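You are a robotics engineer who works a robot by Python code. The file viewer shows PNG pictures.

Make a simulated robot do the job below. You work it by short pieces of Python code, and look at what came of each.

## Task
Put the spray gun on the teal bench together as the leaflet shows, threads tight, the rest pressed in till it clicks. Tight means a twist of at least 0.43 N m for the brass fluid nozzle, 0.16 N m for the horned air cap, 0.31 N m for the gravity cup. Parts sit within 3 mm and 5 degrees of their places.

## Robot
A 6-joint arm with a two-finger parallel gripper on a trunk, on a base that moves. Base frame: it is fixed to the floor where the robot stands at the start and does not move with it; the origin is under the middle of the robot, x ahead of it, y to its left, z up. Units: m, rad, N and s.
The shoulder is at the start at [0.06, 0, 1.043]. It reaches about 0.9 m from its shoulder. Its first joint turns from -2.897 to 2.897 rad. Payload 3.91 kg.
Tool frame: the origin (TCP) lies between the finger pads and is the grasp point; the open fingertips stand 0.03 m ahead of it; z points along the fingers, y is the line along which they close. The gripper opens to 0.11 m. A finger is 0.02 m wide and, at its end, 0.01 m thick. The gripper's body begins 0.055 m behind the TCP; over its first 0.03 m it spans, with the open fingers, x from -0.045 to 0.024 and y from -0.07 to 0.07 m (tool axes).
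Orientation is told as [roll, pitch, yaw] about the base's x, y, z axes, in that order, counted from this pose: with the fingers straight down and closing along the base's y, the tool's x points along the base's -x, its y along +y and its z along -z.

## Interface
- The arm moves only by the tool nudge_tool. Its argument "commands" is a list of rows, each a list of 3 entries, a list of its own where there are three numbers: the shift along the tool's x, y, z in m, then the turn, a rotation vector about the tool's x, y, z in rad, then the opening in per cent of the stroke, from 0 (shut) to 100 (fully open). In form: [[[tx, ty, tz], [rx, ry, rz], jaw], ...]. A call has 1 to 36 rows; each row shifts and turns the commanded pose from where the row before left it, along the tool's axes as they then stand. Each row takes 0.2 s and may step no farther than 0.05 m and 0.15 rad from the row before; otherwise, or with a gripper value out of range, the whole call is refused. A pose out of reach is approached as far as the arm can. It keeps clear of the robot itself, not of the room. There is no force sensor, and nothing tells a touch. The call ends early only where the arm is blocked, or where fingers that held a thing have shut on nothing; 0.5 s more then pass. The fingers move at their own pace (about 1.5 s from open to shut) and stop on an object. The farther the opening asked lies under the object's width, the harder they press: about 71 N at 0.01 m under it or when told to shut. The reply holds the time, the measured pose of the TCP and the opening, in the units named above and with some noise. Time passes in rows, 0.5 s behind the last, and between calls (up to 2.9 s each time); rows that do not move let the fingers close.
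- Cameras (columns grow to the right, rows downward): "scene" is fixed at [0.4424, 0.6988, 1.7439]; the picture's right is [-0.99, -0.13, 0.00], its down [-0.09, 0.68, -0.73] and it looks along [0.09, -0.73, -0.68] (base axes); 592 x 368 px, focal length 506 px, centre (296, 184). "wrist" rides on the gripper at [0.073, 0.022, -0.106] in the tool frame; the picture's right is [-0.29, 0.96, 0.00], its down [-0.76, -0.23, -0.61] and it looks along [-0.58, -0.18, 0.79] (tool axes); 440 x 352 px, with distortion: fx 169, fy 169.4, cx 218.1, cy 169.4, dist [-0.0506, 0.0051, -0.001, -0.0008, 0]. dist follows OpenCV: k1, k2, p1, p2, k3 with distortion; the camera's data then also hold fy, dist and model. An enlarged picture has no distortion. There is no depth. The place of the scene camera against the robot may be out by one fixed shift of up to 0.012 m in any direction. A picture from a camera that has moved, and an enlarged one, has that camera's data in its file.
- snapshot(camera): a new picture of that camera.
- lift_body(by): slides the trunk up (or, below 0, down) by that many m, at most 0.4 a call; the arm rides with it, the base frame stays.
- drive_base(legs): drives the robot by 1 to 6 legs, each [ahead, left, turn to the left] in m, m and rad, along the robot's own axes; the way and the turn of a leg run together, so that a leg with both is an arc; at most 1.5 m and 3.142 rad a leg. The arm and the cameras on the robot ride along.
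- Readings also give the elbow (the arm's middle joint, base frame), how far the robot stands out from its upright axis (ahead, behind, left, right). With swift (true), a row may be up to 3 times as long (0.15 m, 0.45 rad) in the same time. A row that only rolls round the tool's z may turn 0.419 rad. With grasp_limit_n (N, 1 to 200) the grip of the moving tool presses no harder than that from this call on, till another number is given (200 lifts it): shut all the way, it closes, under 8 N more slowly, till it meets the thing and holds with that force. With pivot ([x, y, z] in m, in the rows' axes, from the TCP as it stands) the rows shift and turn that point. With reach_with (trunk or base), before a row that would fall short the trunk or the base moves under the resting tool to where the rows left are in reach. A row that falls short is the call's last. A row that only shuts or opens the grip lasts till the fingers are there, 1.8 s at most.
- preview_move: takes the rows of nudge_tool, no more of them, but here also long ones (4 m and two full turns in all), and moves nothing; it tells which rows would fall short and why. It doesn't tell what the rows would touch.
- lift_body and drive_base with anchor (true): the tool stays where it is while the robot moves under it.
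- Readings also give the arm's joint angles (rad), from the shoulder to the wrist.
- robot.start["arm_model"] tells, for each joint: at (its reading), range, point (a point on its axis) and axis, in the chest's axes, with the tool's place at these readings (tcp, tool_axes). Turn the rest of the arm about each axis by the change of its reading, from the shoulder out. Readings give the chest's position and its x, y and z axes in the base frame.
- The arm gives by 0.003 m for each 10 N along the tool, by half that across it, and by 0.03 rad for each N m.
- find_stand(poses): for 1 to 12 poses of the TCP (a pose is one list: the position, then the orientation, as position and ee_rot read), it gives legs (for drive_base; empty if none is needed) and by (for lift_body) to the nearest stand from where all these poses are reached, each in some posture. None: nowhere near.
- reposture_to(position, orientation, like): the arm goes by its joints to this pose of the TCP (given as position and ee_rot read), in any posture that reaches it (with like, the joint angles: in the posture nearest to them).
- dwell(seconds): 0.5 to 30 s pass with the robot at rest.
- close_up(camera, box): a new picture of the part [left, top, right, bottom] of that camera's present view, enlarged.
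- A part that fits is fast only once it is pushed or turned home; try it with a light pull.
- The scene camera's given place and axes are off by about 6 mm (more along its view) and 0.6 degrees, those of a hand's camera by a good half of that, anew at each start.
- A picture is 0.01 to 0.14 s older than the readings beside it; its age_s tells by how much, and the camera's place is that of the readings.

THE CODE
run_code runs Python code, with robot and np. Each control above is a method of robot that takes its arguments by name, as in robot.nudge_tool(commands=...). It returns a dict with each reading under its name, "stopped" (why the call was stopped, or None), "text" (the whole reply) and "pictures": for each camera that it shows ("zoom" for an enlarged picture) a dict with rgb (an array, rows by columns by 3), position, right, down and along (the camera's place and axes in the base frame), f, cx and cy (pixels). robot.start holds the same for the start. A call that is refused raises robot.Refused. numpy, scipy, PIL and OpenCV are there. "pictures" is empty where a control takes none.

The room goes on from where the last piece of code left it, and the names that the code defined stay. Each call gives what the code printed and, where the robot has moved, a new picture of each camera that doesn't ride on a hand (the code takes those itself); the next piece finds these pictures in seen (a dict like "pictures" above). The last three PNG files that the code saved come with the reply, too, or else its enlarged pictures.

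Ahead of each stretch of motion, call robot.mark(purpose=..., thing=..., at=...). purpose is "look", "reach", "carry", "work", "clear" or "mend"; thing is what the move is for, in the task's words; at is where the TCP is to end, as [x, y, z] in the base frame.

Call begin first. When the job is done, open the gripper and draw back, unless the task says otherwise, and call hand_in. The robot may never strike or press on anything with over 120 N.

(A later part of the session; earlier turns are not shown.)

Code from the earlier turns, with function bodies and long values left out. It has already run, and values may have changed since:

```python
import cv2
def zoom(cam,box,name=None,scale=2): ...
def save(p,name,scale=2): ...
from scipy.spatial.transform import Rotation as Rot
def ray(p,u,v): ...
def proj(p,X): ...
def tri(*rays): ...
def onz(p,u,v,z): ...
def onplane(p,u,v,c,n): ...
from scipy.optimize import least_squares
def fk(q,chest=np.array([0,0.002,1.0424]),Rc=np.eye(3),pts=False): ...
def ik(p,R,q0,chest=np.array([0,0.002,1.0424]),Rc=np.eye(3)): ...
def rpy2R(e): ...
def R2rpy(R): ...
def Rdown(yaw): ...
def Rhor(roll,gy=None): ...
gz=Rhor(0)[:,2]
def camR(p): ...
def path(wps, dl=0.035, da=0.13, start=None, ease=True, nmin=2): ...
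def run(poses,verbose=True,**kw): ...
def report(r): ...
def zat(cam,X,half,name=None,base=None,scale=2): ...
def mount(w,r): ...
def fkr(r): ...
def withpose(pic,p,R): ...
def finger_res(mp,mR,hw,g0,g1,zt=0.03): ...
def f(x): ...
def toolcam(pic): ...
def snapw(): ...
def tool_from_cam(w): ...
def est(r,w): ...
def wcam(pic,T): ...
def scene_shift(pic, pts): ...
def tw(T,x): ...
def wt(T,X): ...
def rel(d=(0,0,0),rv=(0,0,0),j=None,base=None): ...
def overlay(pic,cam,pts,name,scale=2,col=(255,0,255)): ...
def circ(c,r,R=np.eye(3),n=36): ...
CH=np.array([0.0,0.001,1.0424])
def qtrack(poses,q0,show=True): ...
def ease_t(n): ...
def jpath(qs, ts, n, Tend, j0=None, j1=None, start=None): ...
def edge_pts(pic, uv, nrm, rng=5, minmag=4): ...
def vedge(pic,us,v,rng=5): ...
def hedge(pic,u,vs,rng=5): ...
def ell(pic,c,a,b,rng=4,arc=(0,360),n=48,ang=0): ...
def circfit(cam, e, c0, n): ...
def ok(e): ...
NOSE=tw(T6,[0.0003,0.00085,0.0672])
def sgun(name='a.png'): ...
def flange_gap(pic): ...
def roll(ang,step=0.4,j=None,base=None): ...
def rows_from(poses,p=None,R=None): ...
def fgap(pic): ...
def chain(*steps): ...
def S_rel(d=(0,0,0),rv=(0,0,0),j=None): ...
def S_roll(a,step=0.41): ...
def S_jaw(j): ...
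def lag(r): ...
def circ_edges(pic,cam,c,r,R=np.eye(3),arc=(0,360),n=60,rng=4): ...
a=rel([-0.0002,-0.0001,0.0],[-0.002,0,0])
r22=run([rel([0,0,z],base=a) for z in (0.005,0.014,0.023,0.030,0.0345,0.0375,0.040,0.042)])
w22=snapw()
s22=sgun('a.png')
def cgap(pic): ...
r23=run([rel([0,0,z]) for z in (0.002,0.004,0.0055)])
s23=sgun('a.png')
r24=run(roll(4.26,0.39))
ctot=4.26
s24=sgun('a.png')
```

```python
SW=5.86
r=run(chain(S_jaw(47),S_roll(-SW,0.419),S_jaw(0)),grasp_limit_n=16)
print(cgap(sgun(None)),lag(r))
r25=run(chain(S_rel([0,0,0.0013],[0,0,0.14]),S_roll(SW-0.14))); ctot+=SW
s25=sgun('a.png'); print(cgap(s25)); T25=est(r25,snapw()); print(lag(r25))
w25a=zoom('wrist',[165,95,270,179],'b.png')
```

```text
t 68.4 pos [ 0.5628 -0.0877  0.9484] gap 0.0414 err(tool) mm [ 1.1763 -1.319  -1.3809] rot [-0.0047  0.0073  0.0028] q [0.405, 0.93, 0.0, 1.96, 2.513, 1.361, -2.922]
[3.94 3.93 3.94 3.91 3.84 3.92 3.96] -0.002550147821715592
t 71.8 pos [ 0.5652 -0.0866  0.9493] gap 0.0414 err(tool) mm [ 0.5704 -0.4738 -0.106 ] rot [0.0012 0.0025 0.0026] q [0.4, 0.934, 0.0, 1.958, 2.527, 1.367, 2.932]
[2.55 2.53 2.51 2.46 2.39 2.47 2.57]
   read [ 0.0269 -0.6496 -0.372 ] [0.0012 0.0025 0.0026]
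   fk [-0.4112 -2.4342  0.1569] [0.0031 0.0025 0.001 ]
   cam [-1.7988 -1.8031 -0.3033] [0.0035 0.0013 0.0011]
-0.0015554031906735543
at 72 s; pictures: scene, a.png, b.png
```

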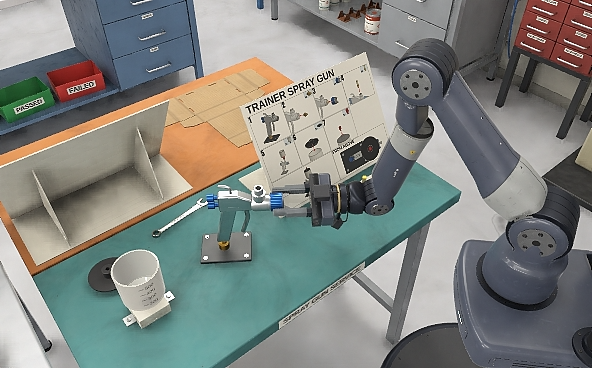

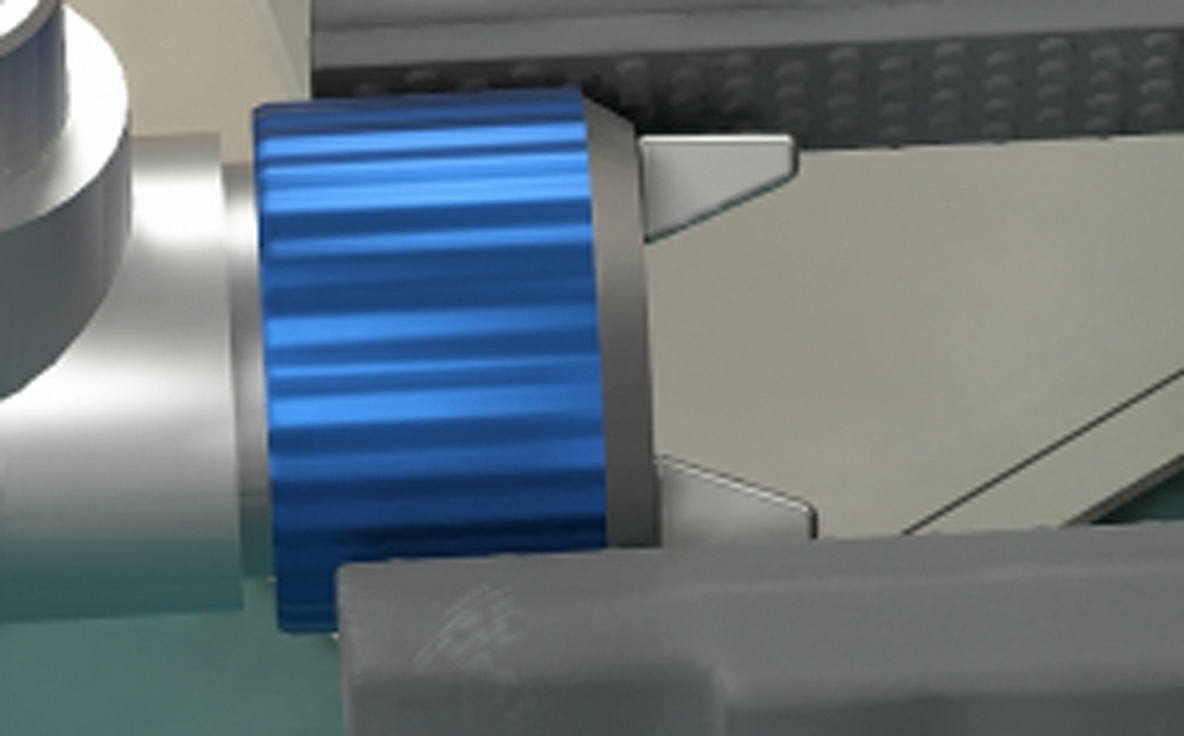

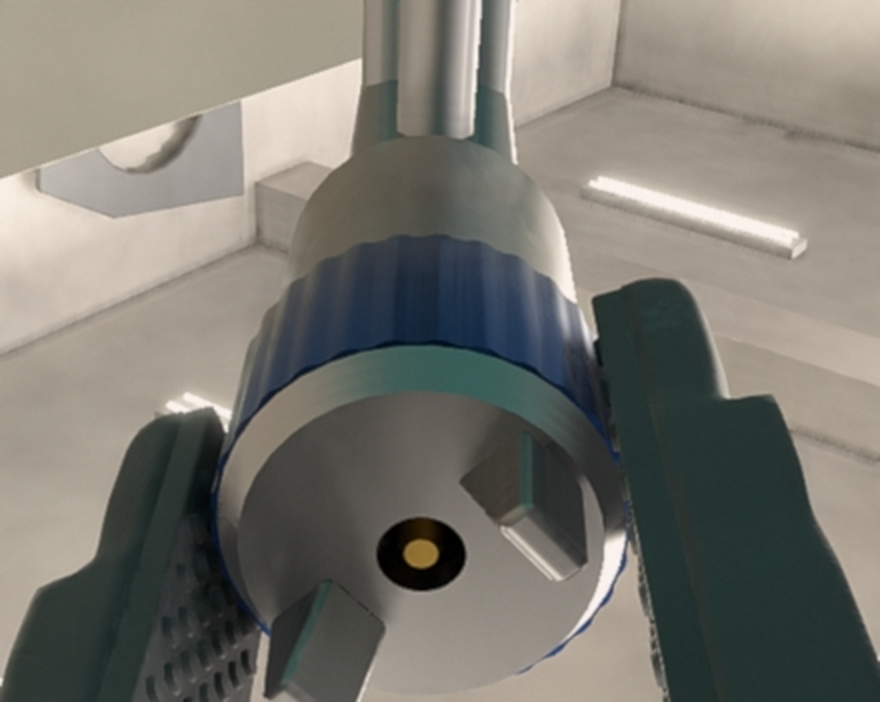

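```python
r=run(chain(S_jaw(47),S_roll(-SW,0.419),S_jaw(0)))
print(cgap(sgun(None)),lag(r))
r=run(chain(S_rel([0,0,0.001],[0,0,0.14]),S_roll(2.4))); ctot+=2.54; L=lag(r); print(ctot,L,cgap(sgun(None)))
if L<0.008:
    r=run(roll(SW-2.54)); ctot+=SW-2.54; L=lag(r); print(ctot,L)
s26=sgun('a.png'); print(cgap(s26))
w26a=zoom('wrist',[165,110,270,194],'b.png')
```

```text
t 77.0 pos [ 0.5649 -0.087   0.9504] gap 0.0412 err(tool) mm [-0.7959 -0.9185 -0.4786] rot [ 0.0011  0.0009 -0.    ] q [0.401, 0.934, 0.0, 1.957, 2.524, 1.365, -2.925]
[2.55 2.54 2.51 2.47 2.4  2.48 2.61] -0.001196207188393806
t 78.9 pos [ 0.5662 -0.0886  0.9499] gap 0.0412 err(tool) mm [-1.223   2.532  -0.5307] rot [ 0.0009 -0.0028  0.005 ] q [0.401, 0.934, 0.0, 1.955, 2.522, 1.363, -0.382]
12.66 -0.004464408136719171 [1.9  1.92 1.89 1.84 1.77 1.88 1.94]
t 81.1 pos [ 0.5663 -0.0883  0.9511] gap 0.0411 err(tool) mm [-0.4662 -2.8662 -0.3696] rot [ 0.0038 -0.001  -0.0004] q [0.398, 0.937, 0.0, 1.951, 2.527, 1.367, 2.934]
15.98 0.0002604122794265228
[1.14 1.13 1.05 0.94 0.95 1.02 1.17]
at 81 s; pictures: scene, a.png, b.png
```

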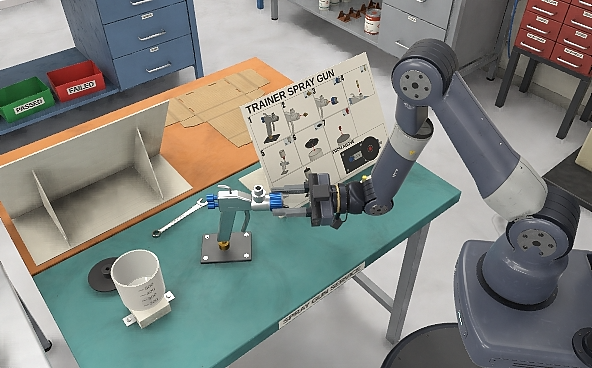

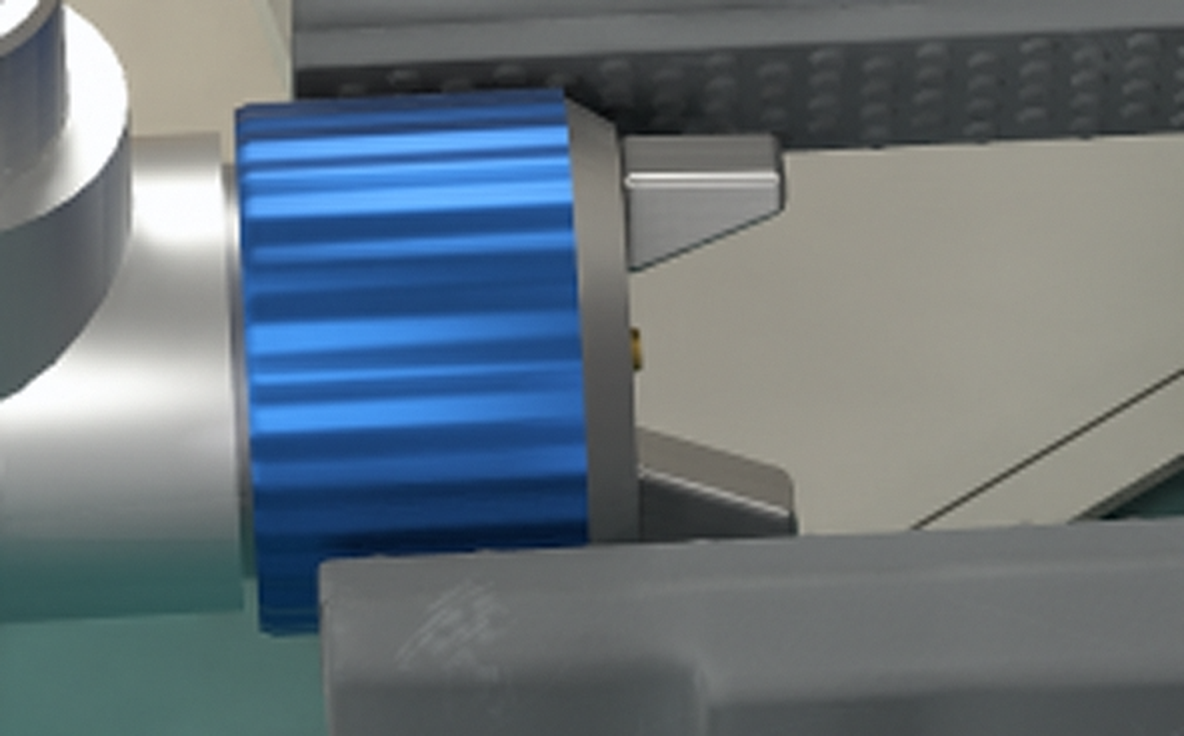

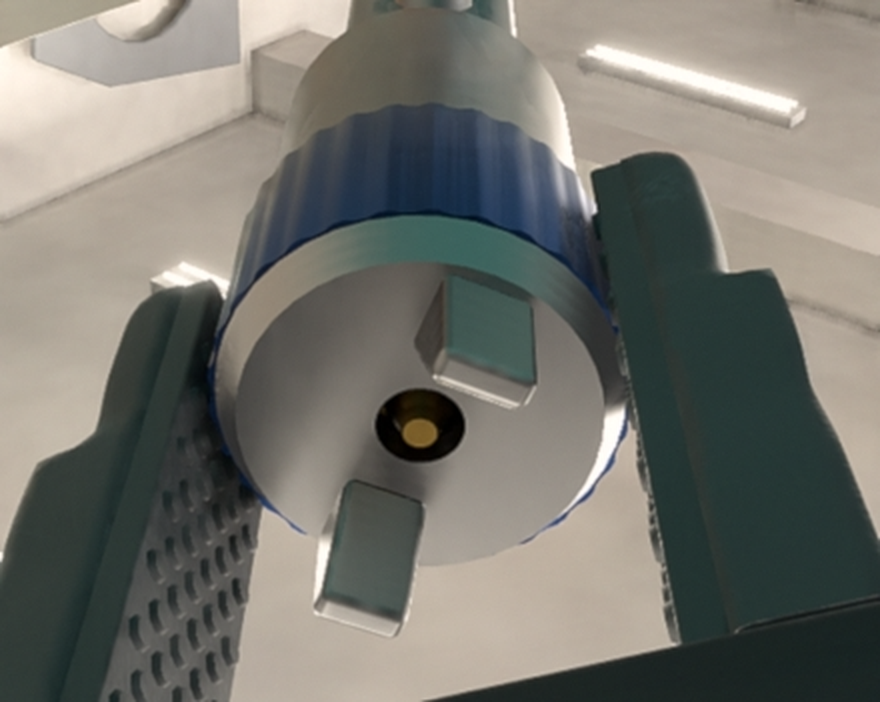

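```python
r=run(chain(S_jaw(47),S_roll(-4.6,0.419),S_jaw(0)))
print(cgap(sgun(None)),lag(r))
r=run(chain(S_rel([0,0,0.0006],[0,0,0.14]),S_roll(2.4))); ctot+=2.54; L=lag(r); print(ctot,L,cgap(sgun(None)))
w27p=zoom('wrist',[165,110,270,194],'c.png')
k=0
while L<0.009 and k<5:
    r=run(roll(0.1),verbose=False); ctot+=0.1; L=lag(r); k+=1; print(round(ctot,2),L,r['joint angles'][6],r['finger_gap'])
r27=r
s27=sgun('a.png'); print(cgap(s27))
w27a=zoom('wrist',[165,110,270,194],'b.png')
```

```text
t 85.2 pos [ 0.5659 -0.0886  0.9509] gap 0.041 err(tool) mm [-2.9551  0.5407 -0.8225] rot [ 0.001  -0.0007 -0.002 ] q [0.4, 0.934, 0.0, 1.955, 2.525, 1.365, -1.67]
[1.13 1.11 1.03 0.93 0.94 1.02 1.17] 0.0033705103146925487
t 87.1 pos [ 0.5665 -0.0883  0.9508] gap 0.041 err(tool) mm [ 2.552   1.1658 -0.7744] rot [-0.0007 -0.001  -0.0044] q [0.4, 0.934, 0.0, 1.953, 2.524, 1.361, 0.873]
18.52 0.002687598935542468 [0.51 0.43 0.35 0.27 0.22 0.45 0.53]
18.62 0.004299568495337594 0.972 0.041
18.72 0.006288993786733643 1.07 0.041
18.82 0.004210697711101986 1.173 0.041
18.92 0.013458692138988237 1.262 0.041
[0.43 0.36 0.26 0.13 0.11 0.22 0.45]
at 89 s; pictures: scene, c.png, a.png, b.png
```

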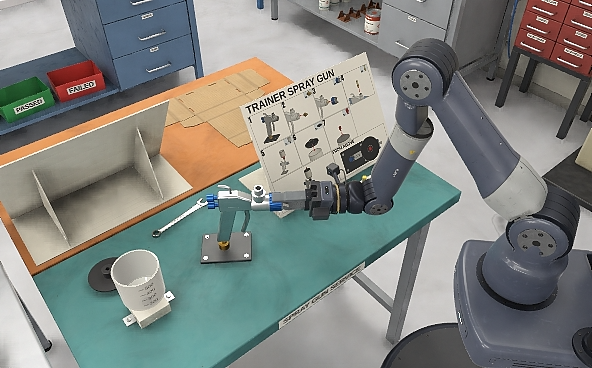

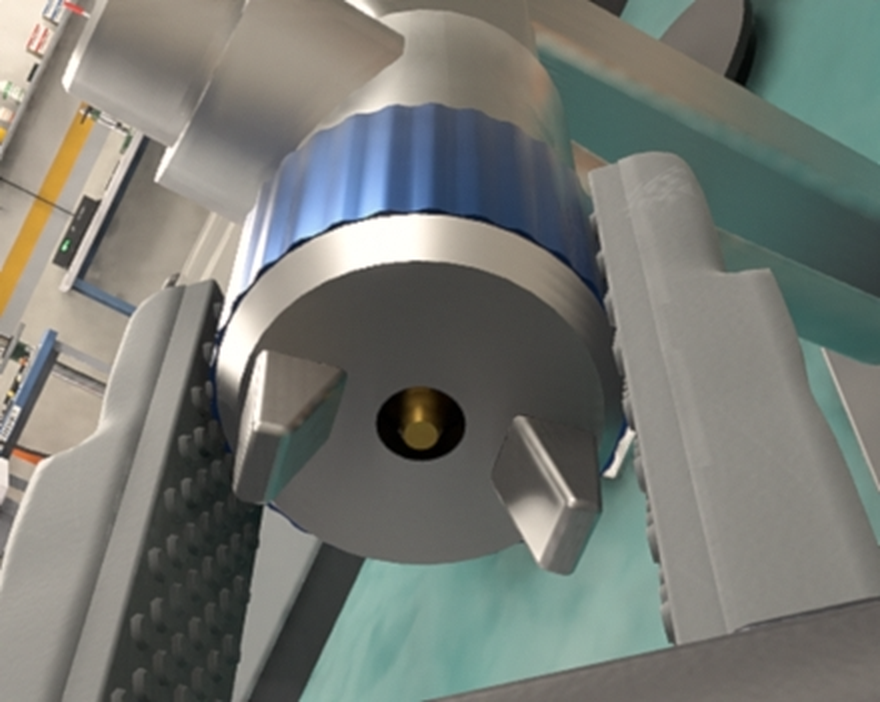

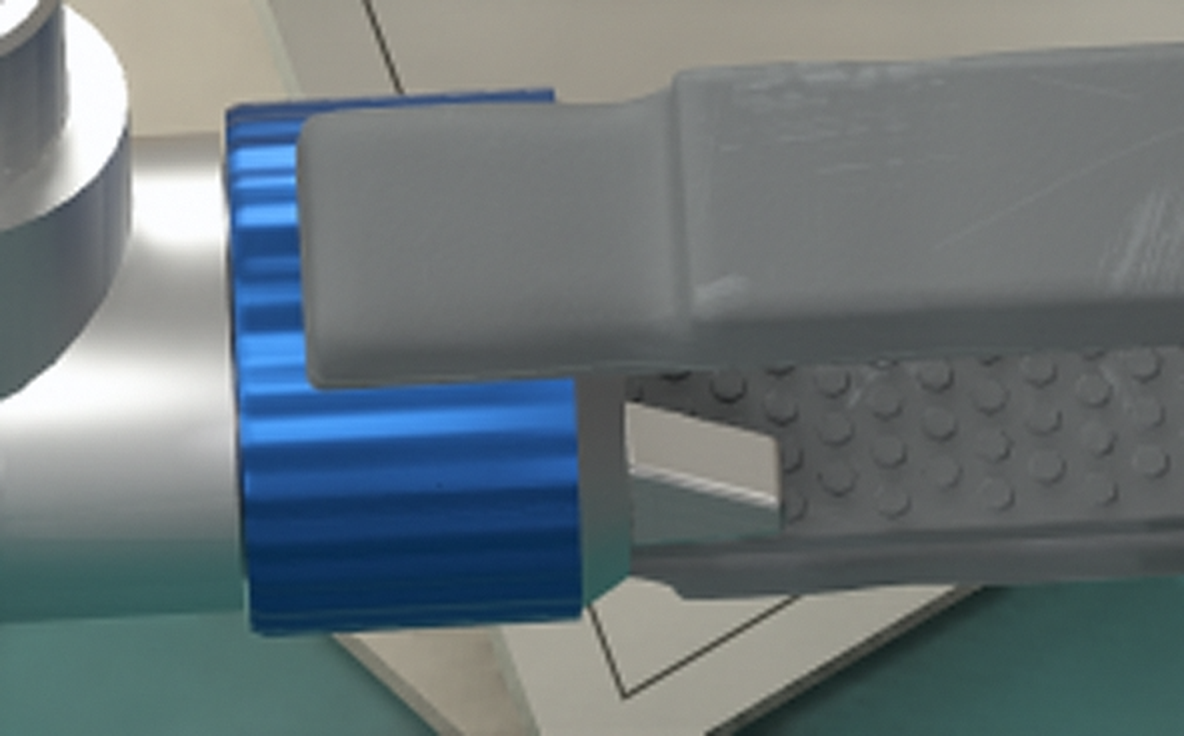

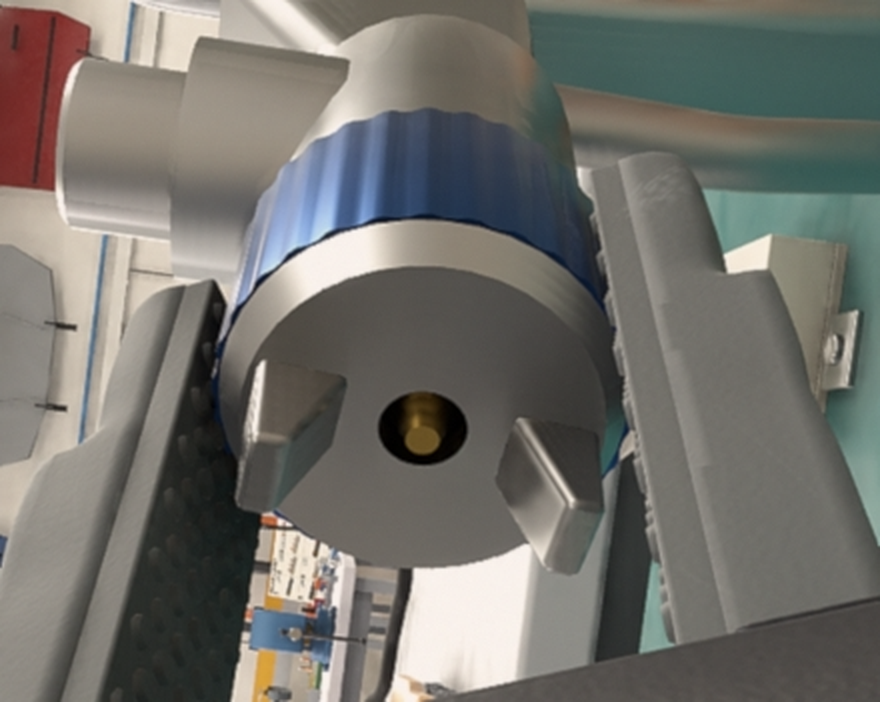

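```python
T27=est(r27,snapw())
w27b=zoom('wrist',[183,135,248,187],'a.png')
def hornang(pic,T,a,b,z):
    h=[onz(toolcam(pic),u/2,v/2,z) for u,v in(a,b)]; d=Rhor(0).T@T[1]@(h[0]-h[1])
    return (np.degrees(np.arctan2(d[1],d[0]))+90)%180-90,np.degrees(np.arctan2(*(h[1]-h[0])[1::-1])),(h[0]+h[1])/2*1000
print(hornang(w27a,T27,(258,472),(571,539),-0.008))
print(hornang(w27p,T27,(257,464),(568,540),-0.008))
```

```text
read [-0.1399 -3.1737  1.4248] [-0.0014  0.0008 -0.0124]
   fk [-0.1101 -3.0467  0.5083] [-0.0012  0.0012 -0.0133]
   cam [-1.6327 -1.2667 -0.5672] [-0.002   0.0013 -0.0147]
(np.float64(6.193446872247506), np.float64(122.26593150623216), array([ 1.5084,  0.1562, -8.    ]))
(np.float64(8.206441729137481), np.float64(124.27892758949399), array([ 1.9008,  0.1307, -8.    ]))
at 89 s; pictures: a.png
```

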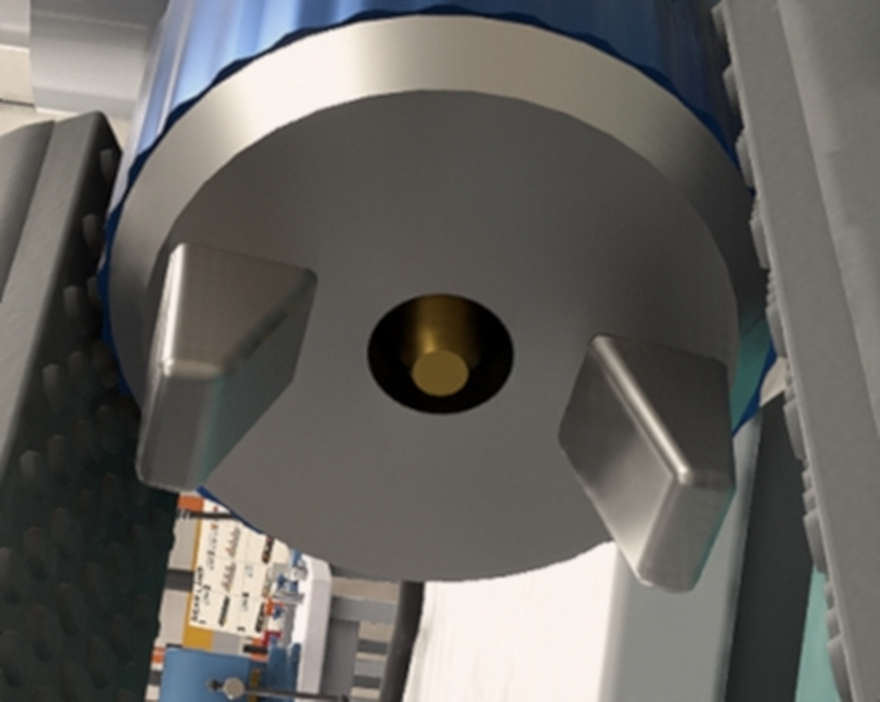

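```python
print(hornang(w27b,T27,(177,427),(688,535),-0.008),hornang(w27b,T27,(176,243),(726,363),0.005))
def rollshift(a,b,mask=None):
    # rotation of the tool between two enlarged wrist pictures, from far features
    ga,gb=[cv2.cvtColor(x['rgb'],cv2.COLOR_RGB2GRAY) for x in(a,b)]
    p0=cv2.goodFeaturesToTrack(ga,200,0.01,5,mask=mask); p1,st,_=cv2.calcOpticalFlowPyrLK(ga,gb,p0,None,winSize=(15,15))
    p0,p1=p0[st[:,0]==1,0],p1[st[:,0]==1,0]
    d0=np.array([ray(toolcam(a),u+.5,v+.5)[1] for u,v in p0]); d1=np.array([ray(toolcam(b),u+.5,v+.5)[1] for u,v in p1])
    s=least_squares(lambda x:(Rot.from_rotvec(x).apply(d1)-d0).ravel(),np.zeros(3),loss='cauchy',f_scale=0.001)
    return s.x,len(p0)
wa=zoom('wrist',[20,0,180,128])
robot.mark(purpose='clear',thing='horned air cap',at=(NOSE-0.075*gz).tolist())
r28=run(chain(S_jaw(50))); print(lag(r28))
wb=zoom('wrist',[20,0,180,128]); print(rollshift(wa,wb))
T28=est(r28,snapw())
w28b=zoom('wrist',[183,135,248,187],'a.png')
w28c=zoom('wrist',[150,85,300,205],'b.png')
```

```text
(np.float64(6.010817444645923), np.float64(122.08330195217323), array([ 1.3252,  0.4124, -8.    ])) (np.float64(5.604848703047054), np.float64(121.6773329205001), array([3.7889, 2.1883, 5.    ]))
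t 90.0 pos [ 0.5658 -0.0852  0.9498] gap 0.0549 err(tool) mm [-0.4955 -0.3741 -0.8338] rot [-0.0009 -0.0001 -0.0054] q [0.396, 0.937, 0.0, 1.953, 2.527, 1.367, 1.269]
0.0043817345136037645
(array([-0.001 ,  0.0008,  0.0106]), 83)
   read [-0.9399  0.4263  0.1248] [-0.0009 -0.0001 -0.0054]
   fk [-0.5351 -1.0501 -0.0393] [ 0.0006 -0.0001 -0.0034]
   cam [-1.3927  0.6859 -0.9261] [-0.0009  0.0002 -0.0044]
at 90 s; pictures: scene, a.png, b.png
```

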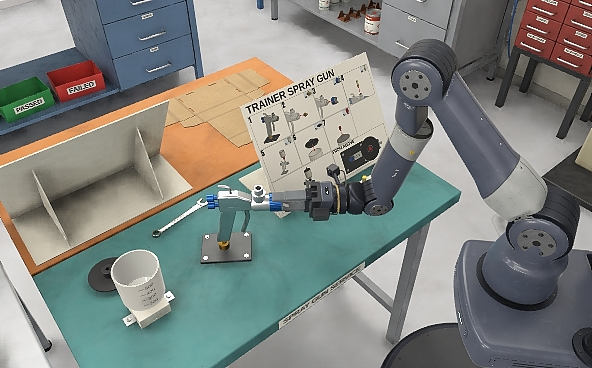

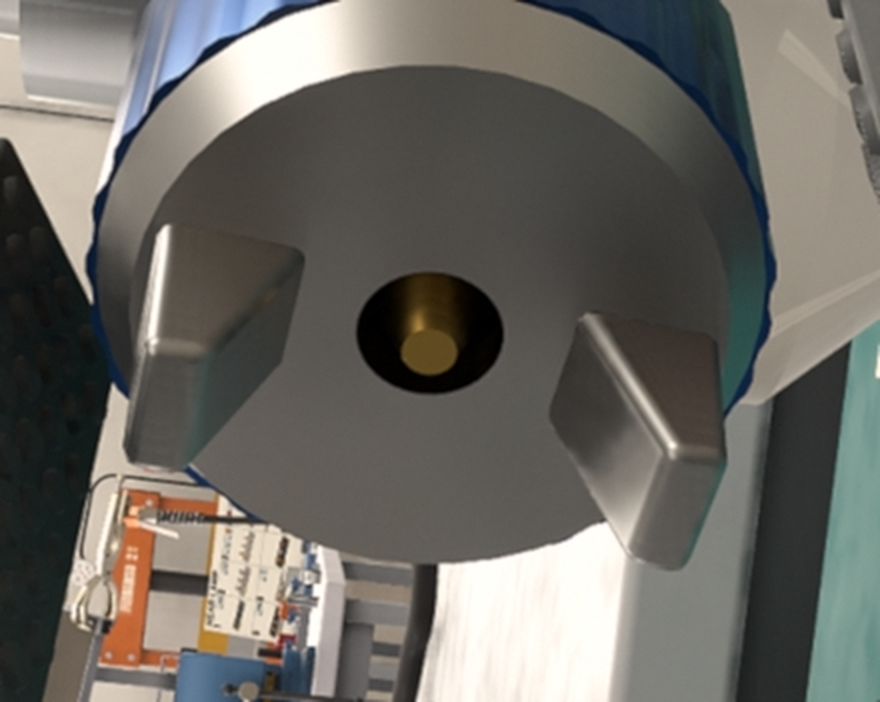

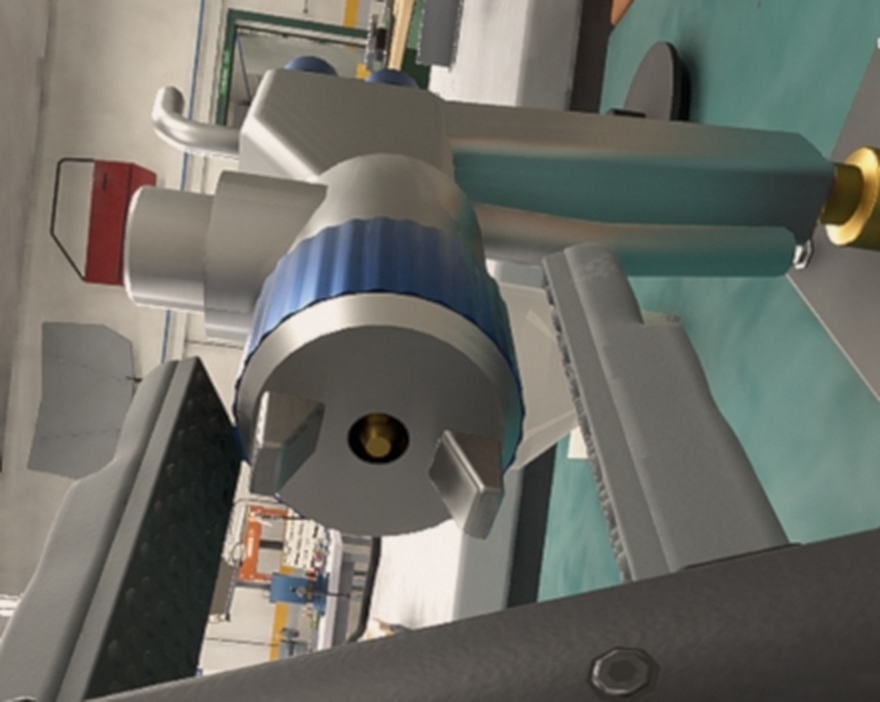

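```python
print(hornang(w28b,T28,(163,408),(679,512),-0.008),hornang(w28b,T28,(170,223),(714,334),0.005),hornang(w28b,T28,(303,249),(588,311),0.005))
def hornmodel(T,ang,c):
    u=T[1].T@Rhor(np.radians(ang)); ux=u[:,0].copy();ux[2]=0;uy=np.cross([0,0,1],ux); pts=[]
    for s in(-1,1):
        for r in np.linspace(-0.019,0.019,39): pts.append(np.array(c)+r*ux+s*0.004*uy)
    return np.array(pts)
e=ell(w28b,(430,333),73,61,3); c,rr,_=circfit(toolcam(w28b),e,[0,0,0.0055],[0,0,1]); print(c,rr)
overlay(w28b,toolcam(w28b),hornmodel(T28,5.0,c),'a.png',3,(255,0,0))
W=wcam(w28c,T28); cw=tw(T28,c); nz=cw+0.0185*gz
overlay(w28c,W,np.r_[circ(nz+0.0335*gz+[0,0,0.045],0.0105),circ(nz+0.0335*gz+[0,0,0.03],0.015),circ(nz+0.119*gz+[0,0,-0.124],0.013)],'b.png',2,(255,0,0))
```

```text
(np.float64(5.7744122086451455), np.float64(121.32685999183077), array([ 2.8696,  0.2474, -8.    ])) (np.float64(5.116957173298616), np.float64(120.66940582512386), array([5.5578, 2.1705, 5.    ])) (np.float64(5.986241452451509), np.float64(121.53868895451272), array([5.5033, 2.1583, 5.    ]))
[ 0.0019 -0.      0.0055] 0.0042853564027612355
at 90 s; pictures: a.png, b.png
```

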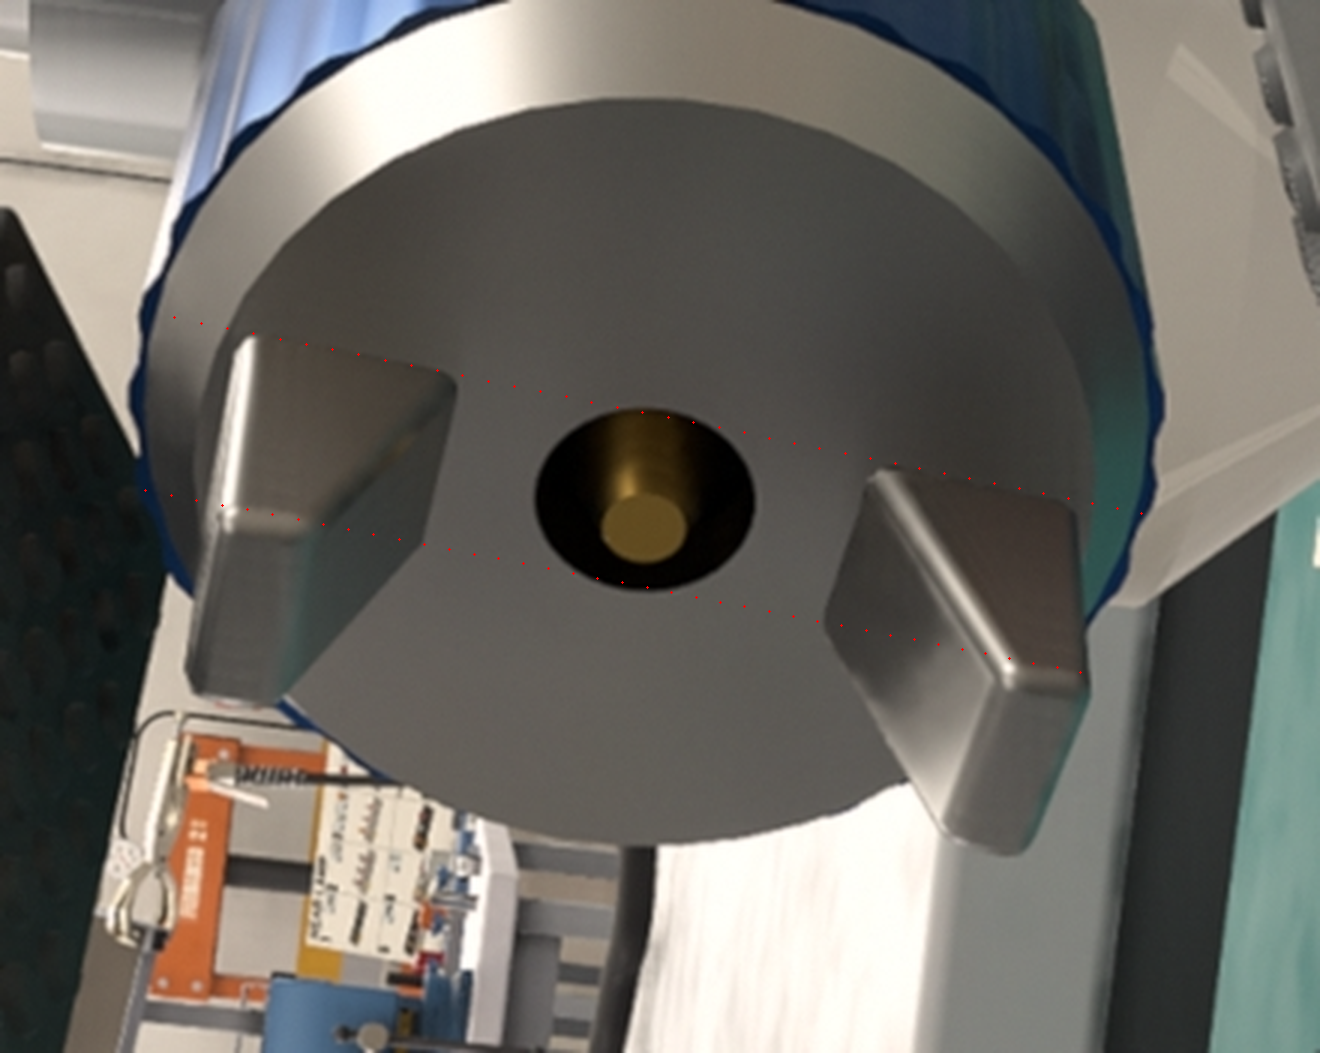

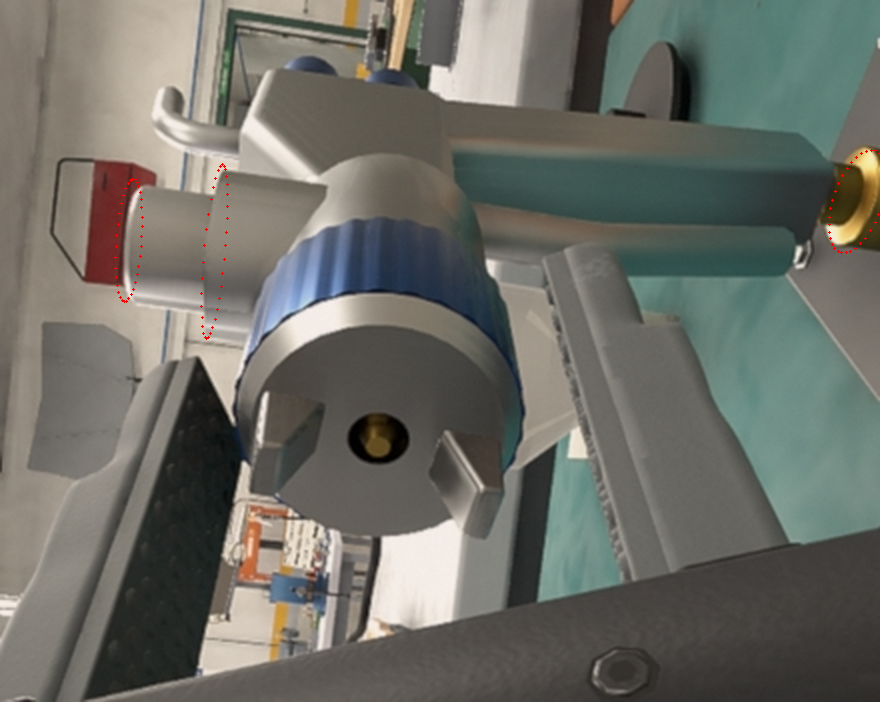

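```python
def track_horns(pic,T):
    g0=cv2.cvtColor(w28b['rgb'],cv2.COLOR_RGB2GRAY); g1=cv2.cvtColor(pic['rgb'],cv2.COLOR_RGB2GRAY); out=[]
    G0=cv2.resize(g0,None,fx=4,fy=4,interpolation=cv2.INTER_CUBIC); G1=cv2.resize(g1,None,fx=4,fy=4,interpolation=cv2.INTER_CUBIC)
    ref=[(158,348),(672,452)]
    for u,v in ref:
        U,V=2*u,2*v; t=G0[V-40:V+40,U-40:U+40]; m=cv2.matchTemplate(G1[V-170:V+170,U-170:U+170],t,cv2.TM_CCOEFF_NORMED); _,sc,_,l=cv2.minMaxLoc(m)
        out.append((u+(l[0]-130)/2,v+(l[1]-130)/2))
    a0=hornang(w28b,T28,ref[0],ref[1],-0.007); a1=hornang(pic,T,out[0],out[1],-0.007)
    return round(5.4+a1[0]-a0[0],2),round(a1[1]-a0[1],2),round(sc,2)
def estq(r):
    w=snapw(); a=[(np.array(r['position']),rpy2R(r['ee_rot'])),fkr(r),tool_from_cam(w)]
    return np.mean([x[0] for x in a],0),Rot.from_matrix(np.array([x[1] for x in a])).mean().as_matrix()
def capstate(r,name=None):
    pic=zoom('wrist',[183,135,248,187],name); s=track_horns(pic,estq(r)); print('horn,rel,score',s,'lag',round(lag(r),4)); return s[0]
robot.mark(purpose='work',thing='horned air cap',at=(NOSE-0.024*gz).tolist())
r=run(chain(S_rel([0.001,0,0]),S_jaw(0)),grasp_limit_n=30); capstate(r)
r=run(roll(-0.08)); capstate(r,'a.png')
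```

```text
t 91.3 pos [ 0.5661 -0.0878  0.9503] gap 0.0408 err(tool) mm [ 1.0752  0.2875 -1.0658] rot [ 0.0001 -0.0001 -0.0034] q [0.4, 0.934, 0.0, 1.951, 2.522, 1.361, 1.272]
horn,rel,score (np.float64(5.37), np.float64(-0.06), 0.99) lag 0.0038
t 91.9 pos [ 0.5661 -0.0878  0.9503] gap 0.0408 err(tool) mm [ 1.0488  0.3726 -1.0658] rot [-0.0009 -0.002   0.0076] q [0.4, 0.934, 0.0, 1.951, 2.522, 1.361, 1.204]
horn,rel,score (np.float64(1.54), np.float64(0.01), 0.97) lag -0.008
at 92 s; pictures: scene, a.png
```

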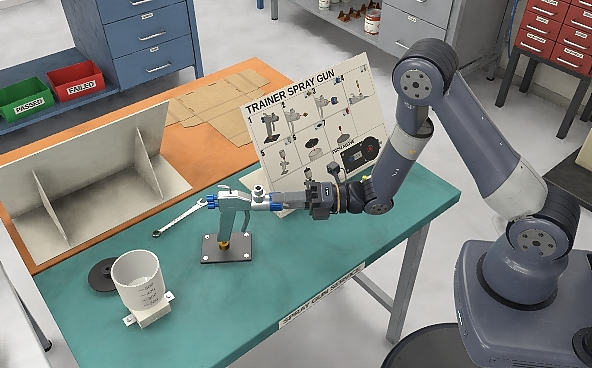

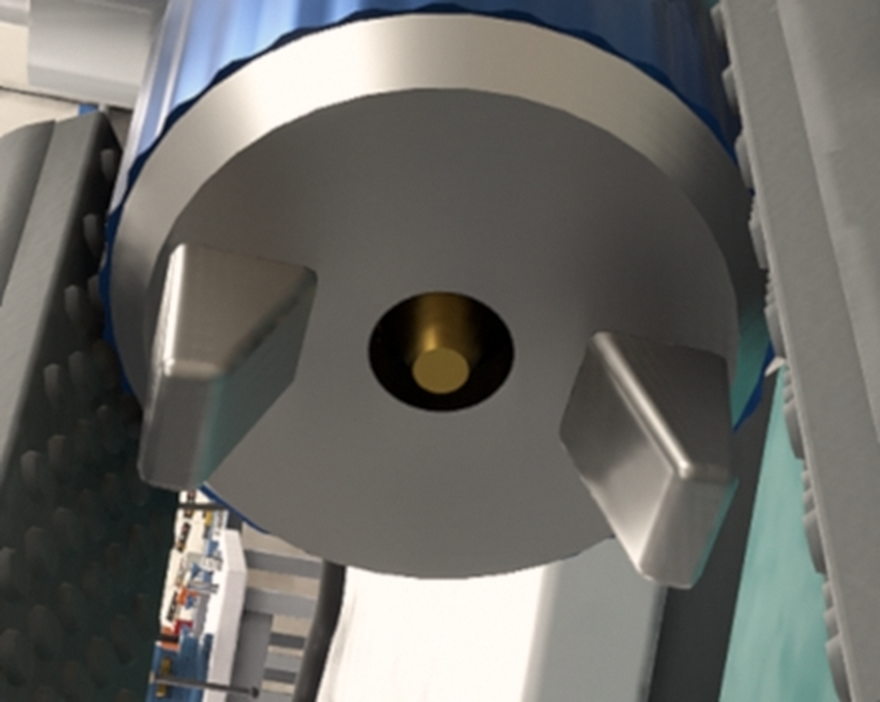

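```python
r=run(roll(0.056)); capstate(r)
wa=zoom('wrist',[20,0,180,128])
r29=run(chain(S_jaw(50)))
wb=zoom('wrist',[20,0,180,128]); print(rollshift(wa,wb)); capstate(r29,'a.png')
```

```text
t 92.3 pos [ 0.5661 -0.0878  0.9503] gap 0.0408 err(tool) mm [ 1.068   0.3133 -1.0658] rot [-0.0019 -0.0002 -0.0164] q [0.4, 0.934, 0.0, 1.951, 2.522, 1.361, 1.237]
horn,rel,score (np.float64(3.46), np.float64(0.08), 0.99) lag 0.0156
t 92.8 pos [ 0.5677 -0.0881  0.9511] gap 0.0546 err(tool) mm [ 1.9779 -0.1215  0.4418] rot [-0.0006 -0.0029  0.0016] q [0.4, 0.932, 0.0, 1.95, 2.522, 1.36, 1.255]
(array([0.0002, 0.0004, 0.0174]), 189)
horn,rel,score (np.float64(3.64), np.float64(-0.69), 0.99) lag -0.0011
at 93 s; pictures: scene, a.png
```

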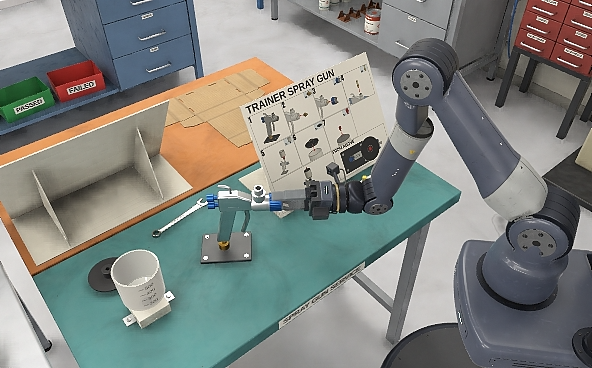

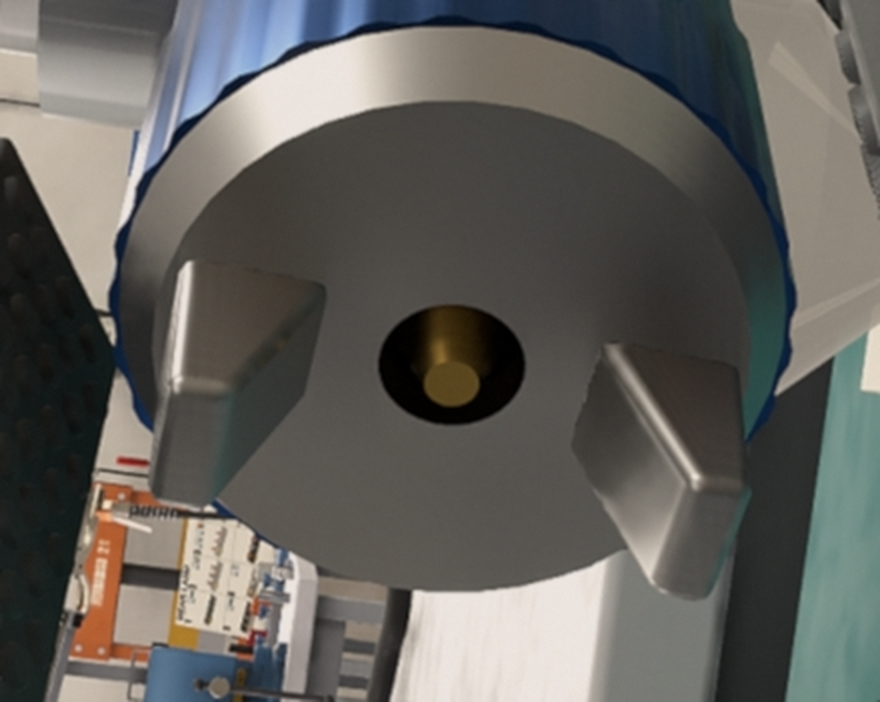

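```python
FIL=np.array([0.388,-0.300,0.8185]); YF=np.radians(-132)
OFF=np.array([0.001,0.0018,-0.001])
qa=np.array(r29['joint angles'])
pre=[rel([0,0,-0.008]),rel([0,0,-0.025]),rel([0,0,-0.042]),rel([0,0,-0.056])]
q1,_=ik(pre[-1][0],pre[-1][1],qa,CH)
Th=(FIL+[0,0,0.08]+OFF,Rdown(YF)); qb,e=ik(Th[0],Th[1],[0.65,0.7,0,1.6,0,0.8,1.6],CH); print(qb)
qm=(q1+qb)/2; qm[0]=0.64; qm[1]=0.58; qm[3]=1.88; qm[5]=0.72
pl=pre+jpath([q1,qm,qb],[0,0.5,1],None,Th,50,28,start=pre[-1])
Q=qtrack(pl,qa)
print(robot.preview_move(commands=rows_from(pl))['text'])
```

```text
[ 0.737   0.6862  0.      1.5889 -0.0006  0.8659  1.5674]
[ 0.559 -0.088  0.95 ] [0.41 0.93 1.97 2.51 1.38 1.24] dq 0.02 e 0.0 cam [ 0.47 -0.18  0.96] wr [ 0.36 -0.13  0.95]
[ 0.542 -0.092  0.95 ] [0.44 0.93 2.01 2.49 1.41 1.23] dq 0.04 e 0.0 cam [ 0.46 -0.19  0.96] wr [ 0.34 -0.13  0.95]
[ 0.526 -0.095  0.95 ] [0.48 0.92 2.05 2.45 1.44 1.21] dq 0.04 e 0.0 cam [ 0.44 -0.19  0.96] wr [ 0.33 -0.14  0.95]
[ 0.512 -0.098  0.95 ] [0.51 0.92 2.08 2.43 1.47 1.19] dq 0.03 e 0.0 cam [ 0.42 -0.19  0.96] wr [ 0.31 -0.14  0.95]
[ 0.513 -0.094  0.95 ] [0.51 0.9  2.08 2.38 1.43 1.2 ] dq 0.05 e 0.0 cam [ 0.43 -0.19  0.96] wr [ 0.31 -0.14  0.95]
[ 0.514 -0.086  0.95 ] [0.52 0.87 2.06 2.28 1.35 1.22] dq 0.1 e 0.0 cam [ 0.44 -0.19  0.97] wr [ 0.32 -0.15  0.97]
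[ 0.512 -0.08   0.949] [0.54 0.82 2.04 2.15 1.25 1.24] dq 0.13 e 0.0 cam [ 0.45 -0.19  0.98] wr [ 0.33 -0.16  0.98]
[ 0.509 -0.079  0.947] [0.55 0.77 2.02 2.02 1.15 1.26] dq 0.13 e 0.0 cam [ 0.46 -0.19  1.  ] wr [ 0.33 -0.17  1.  ]
[ 0.504 -0.082  0.944] [0.57 0.73 2.   1.89 1.06 1.28] dq 0.13 e 0.0 cam [ 0.46 -0.19  1.01] wr [ 0.34 -0.18  1.01]
[ 0.498 -0.089  0.941] [0.58 0.69 1.98 1.77 0.98 1.3 ] dq 0.13 e 0.0 cam [ 0.46 -0.19  1.02] wr [ 0.34 -0.18  1.03]
[ 0.493 -0.1    0.938] [0.6  0.66 1.96 1.64 0.9  1.31] dq 0.13 e 0.0 cam [ 0.47 -0.19  1.03] wr [ 0.34 -0.19  1.04]
[ 0.487 -0.114  0.936] [0.61 0.63 1.94 1.51 0.83 1.33] dq 0.13 e 0.0 cam [ 0.47 -0.2   1.04] wr [ 0.34 -0.2   1.06]
[ 0.482 -0.13   0.935] [0.62 0.6  1.91 1.38 0.77 1.35] dq 0.13 e 0.0 cam [ 0.47 -0.2   1.04] wr [ 0.35 -0.21  1.07]
[ 0.476 -0.148  0.934] [0.64 0.58 1.89 1.24 0.73 1.38] dq 0.14 e 0.0 cam [ 0.47 -0.2   1.05] wr [ 0.35 -0.21  1.08]
[ 0.47  -0.166  0.933] [0.65 0.57 1.85 1.09 0.7  1.4 ] dq 0.15 e 0.0 cam [ 0.47 -0.21  1.06] wr [ 0.35 -0.22  1.09]
[ 0.464 -0.184  0.931] [0.67 0.57 1.82 0.93 0.68 1.42] dq 0.16 e 0.0 cam [ 0.48 -0.21  1.06] wr [ 0.36 -0.23  1.1 ]
[ 0.455 -0.202  0.927] [0.68 0.58 1.78 0.77 0.69 1.45] dq 0.16 e 0.0 cam [ 0.48 -0.22  1.05] wr [ 0.36 -0.24  1.1 ]
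[ 0.445 -0.219  0.921] [0.69 0.59 1.74 0.61 0.71 1.47] dq 0.16 e 0.0 cam [ 0.47 -0.22  1.05] wr [ 0.37 -0.25  1.11]
[ 0.433 -0.237  0.914] [0.7  0.61 1.7  0.45 0.74 1.5 ] dq 0.16 e 0.0 cam [ 0.47 -0.23  1.04] wr [ 0.37 -0.27  1.11]
[ 0.419 -0.256  0.907] [0.72 0.63 1.66 0.29 0.78 1.52] dq 0.16 e 0.0 cam [ 0.47 -0.24  1.03] wr [ 0.38 -0.28  1.11]
[ 0.404 -0.277  0.901] [0.73 0.66 1.63 0.14 0.82 1.55] dq 0.15 e 0.0 cam [ 0.46 -0.25  1.01] wr [ 0.38 -0.29  1.11]
[ 0.394 -0.291  0.898] [0.73 0.68 1.6  0.04 0.85 1.56] dq 0.1 e 0.0 cam [ 0.46 -0.26  1.01] wr [ 0.39 -0.29  1.1 ]
[ 0.389 -0.298  0.898] [ 0.74  0.69  1.59 -0.    0.87  1.57] dq 0.04 e 0.0 cam [ 0.46 -0.26  1.  ] wr [ 0.39 -0.3   1.1 ]
every row is in reach
at 93 s; pictures: scene
```

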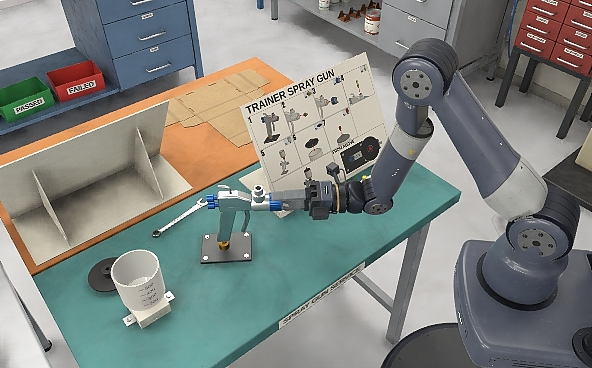

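```python
pre=[rel([0,0,-0.009]),rel([0,0,-0.029]),rel([0,0,-0.05]),rel([0,0,-0.066])]
q1,_=ik(pre[-1][0],pre[-1][1],qa,CH)
Th=(FIL+[0,0,0.076]+OFF,Rdown(YF)); qb,e=ik(Th[0],Th[1],qb,CH)
qm[0]=0.65;qm[3]=1.89
pl=pre+jpath([q1,qm,qb],[0,0.5,1],None,Th,50,26,start=pre[-1])
robot.mark(purpose='reach',thing='paint filter',at=[0.388,-0.300,0.852])
r30=run(pl)
w30=snapw(); T30=est(r30,w30)
w30a=zoom('wrist',[175,95,255,159],'a.png')
s30=zat('scene',FIL+[0,0,0.03],20,'b.png')
s30n=zoom('scene',[255,183,313,219],'c.png')
```

```text
t 97.9 pos [ 0.3872 -0.3004  0.8938] gap 0.0287 err(tool) mm [-2.8394  0.1344 -0.3   ] rot [-0.002  -0.002   0.0022] q [0.742, 0.689, 0.0, 1.593, -0.002, 0.855, 1.566]
   read [-1.8 -2.2  0.3] [-0.002  -0.002   0.0022]
   fk [-1.1105 -3.2508  1.6081] [-0.0034 -0.0012  0.0027]
   cam [-3.078  -2.9363 -0.1722] [-0.0011  0.0006  0.0017]
at 98 s; pictures: scene, a.png, b.png, c.png
```

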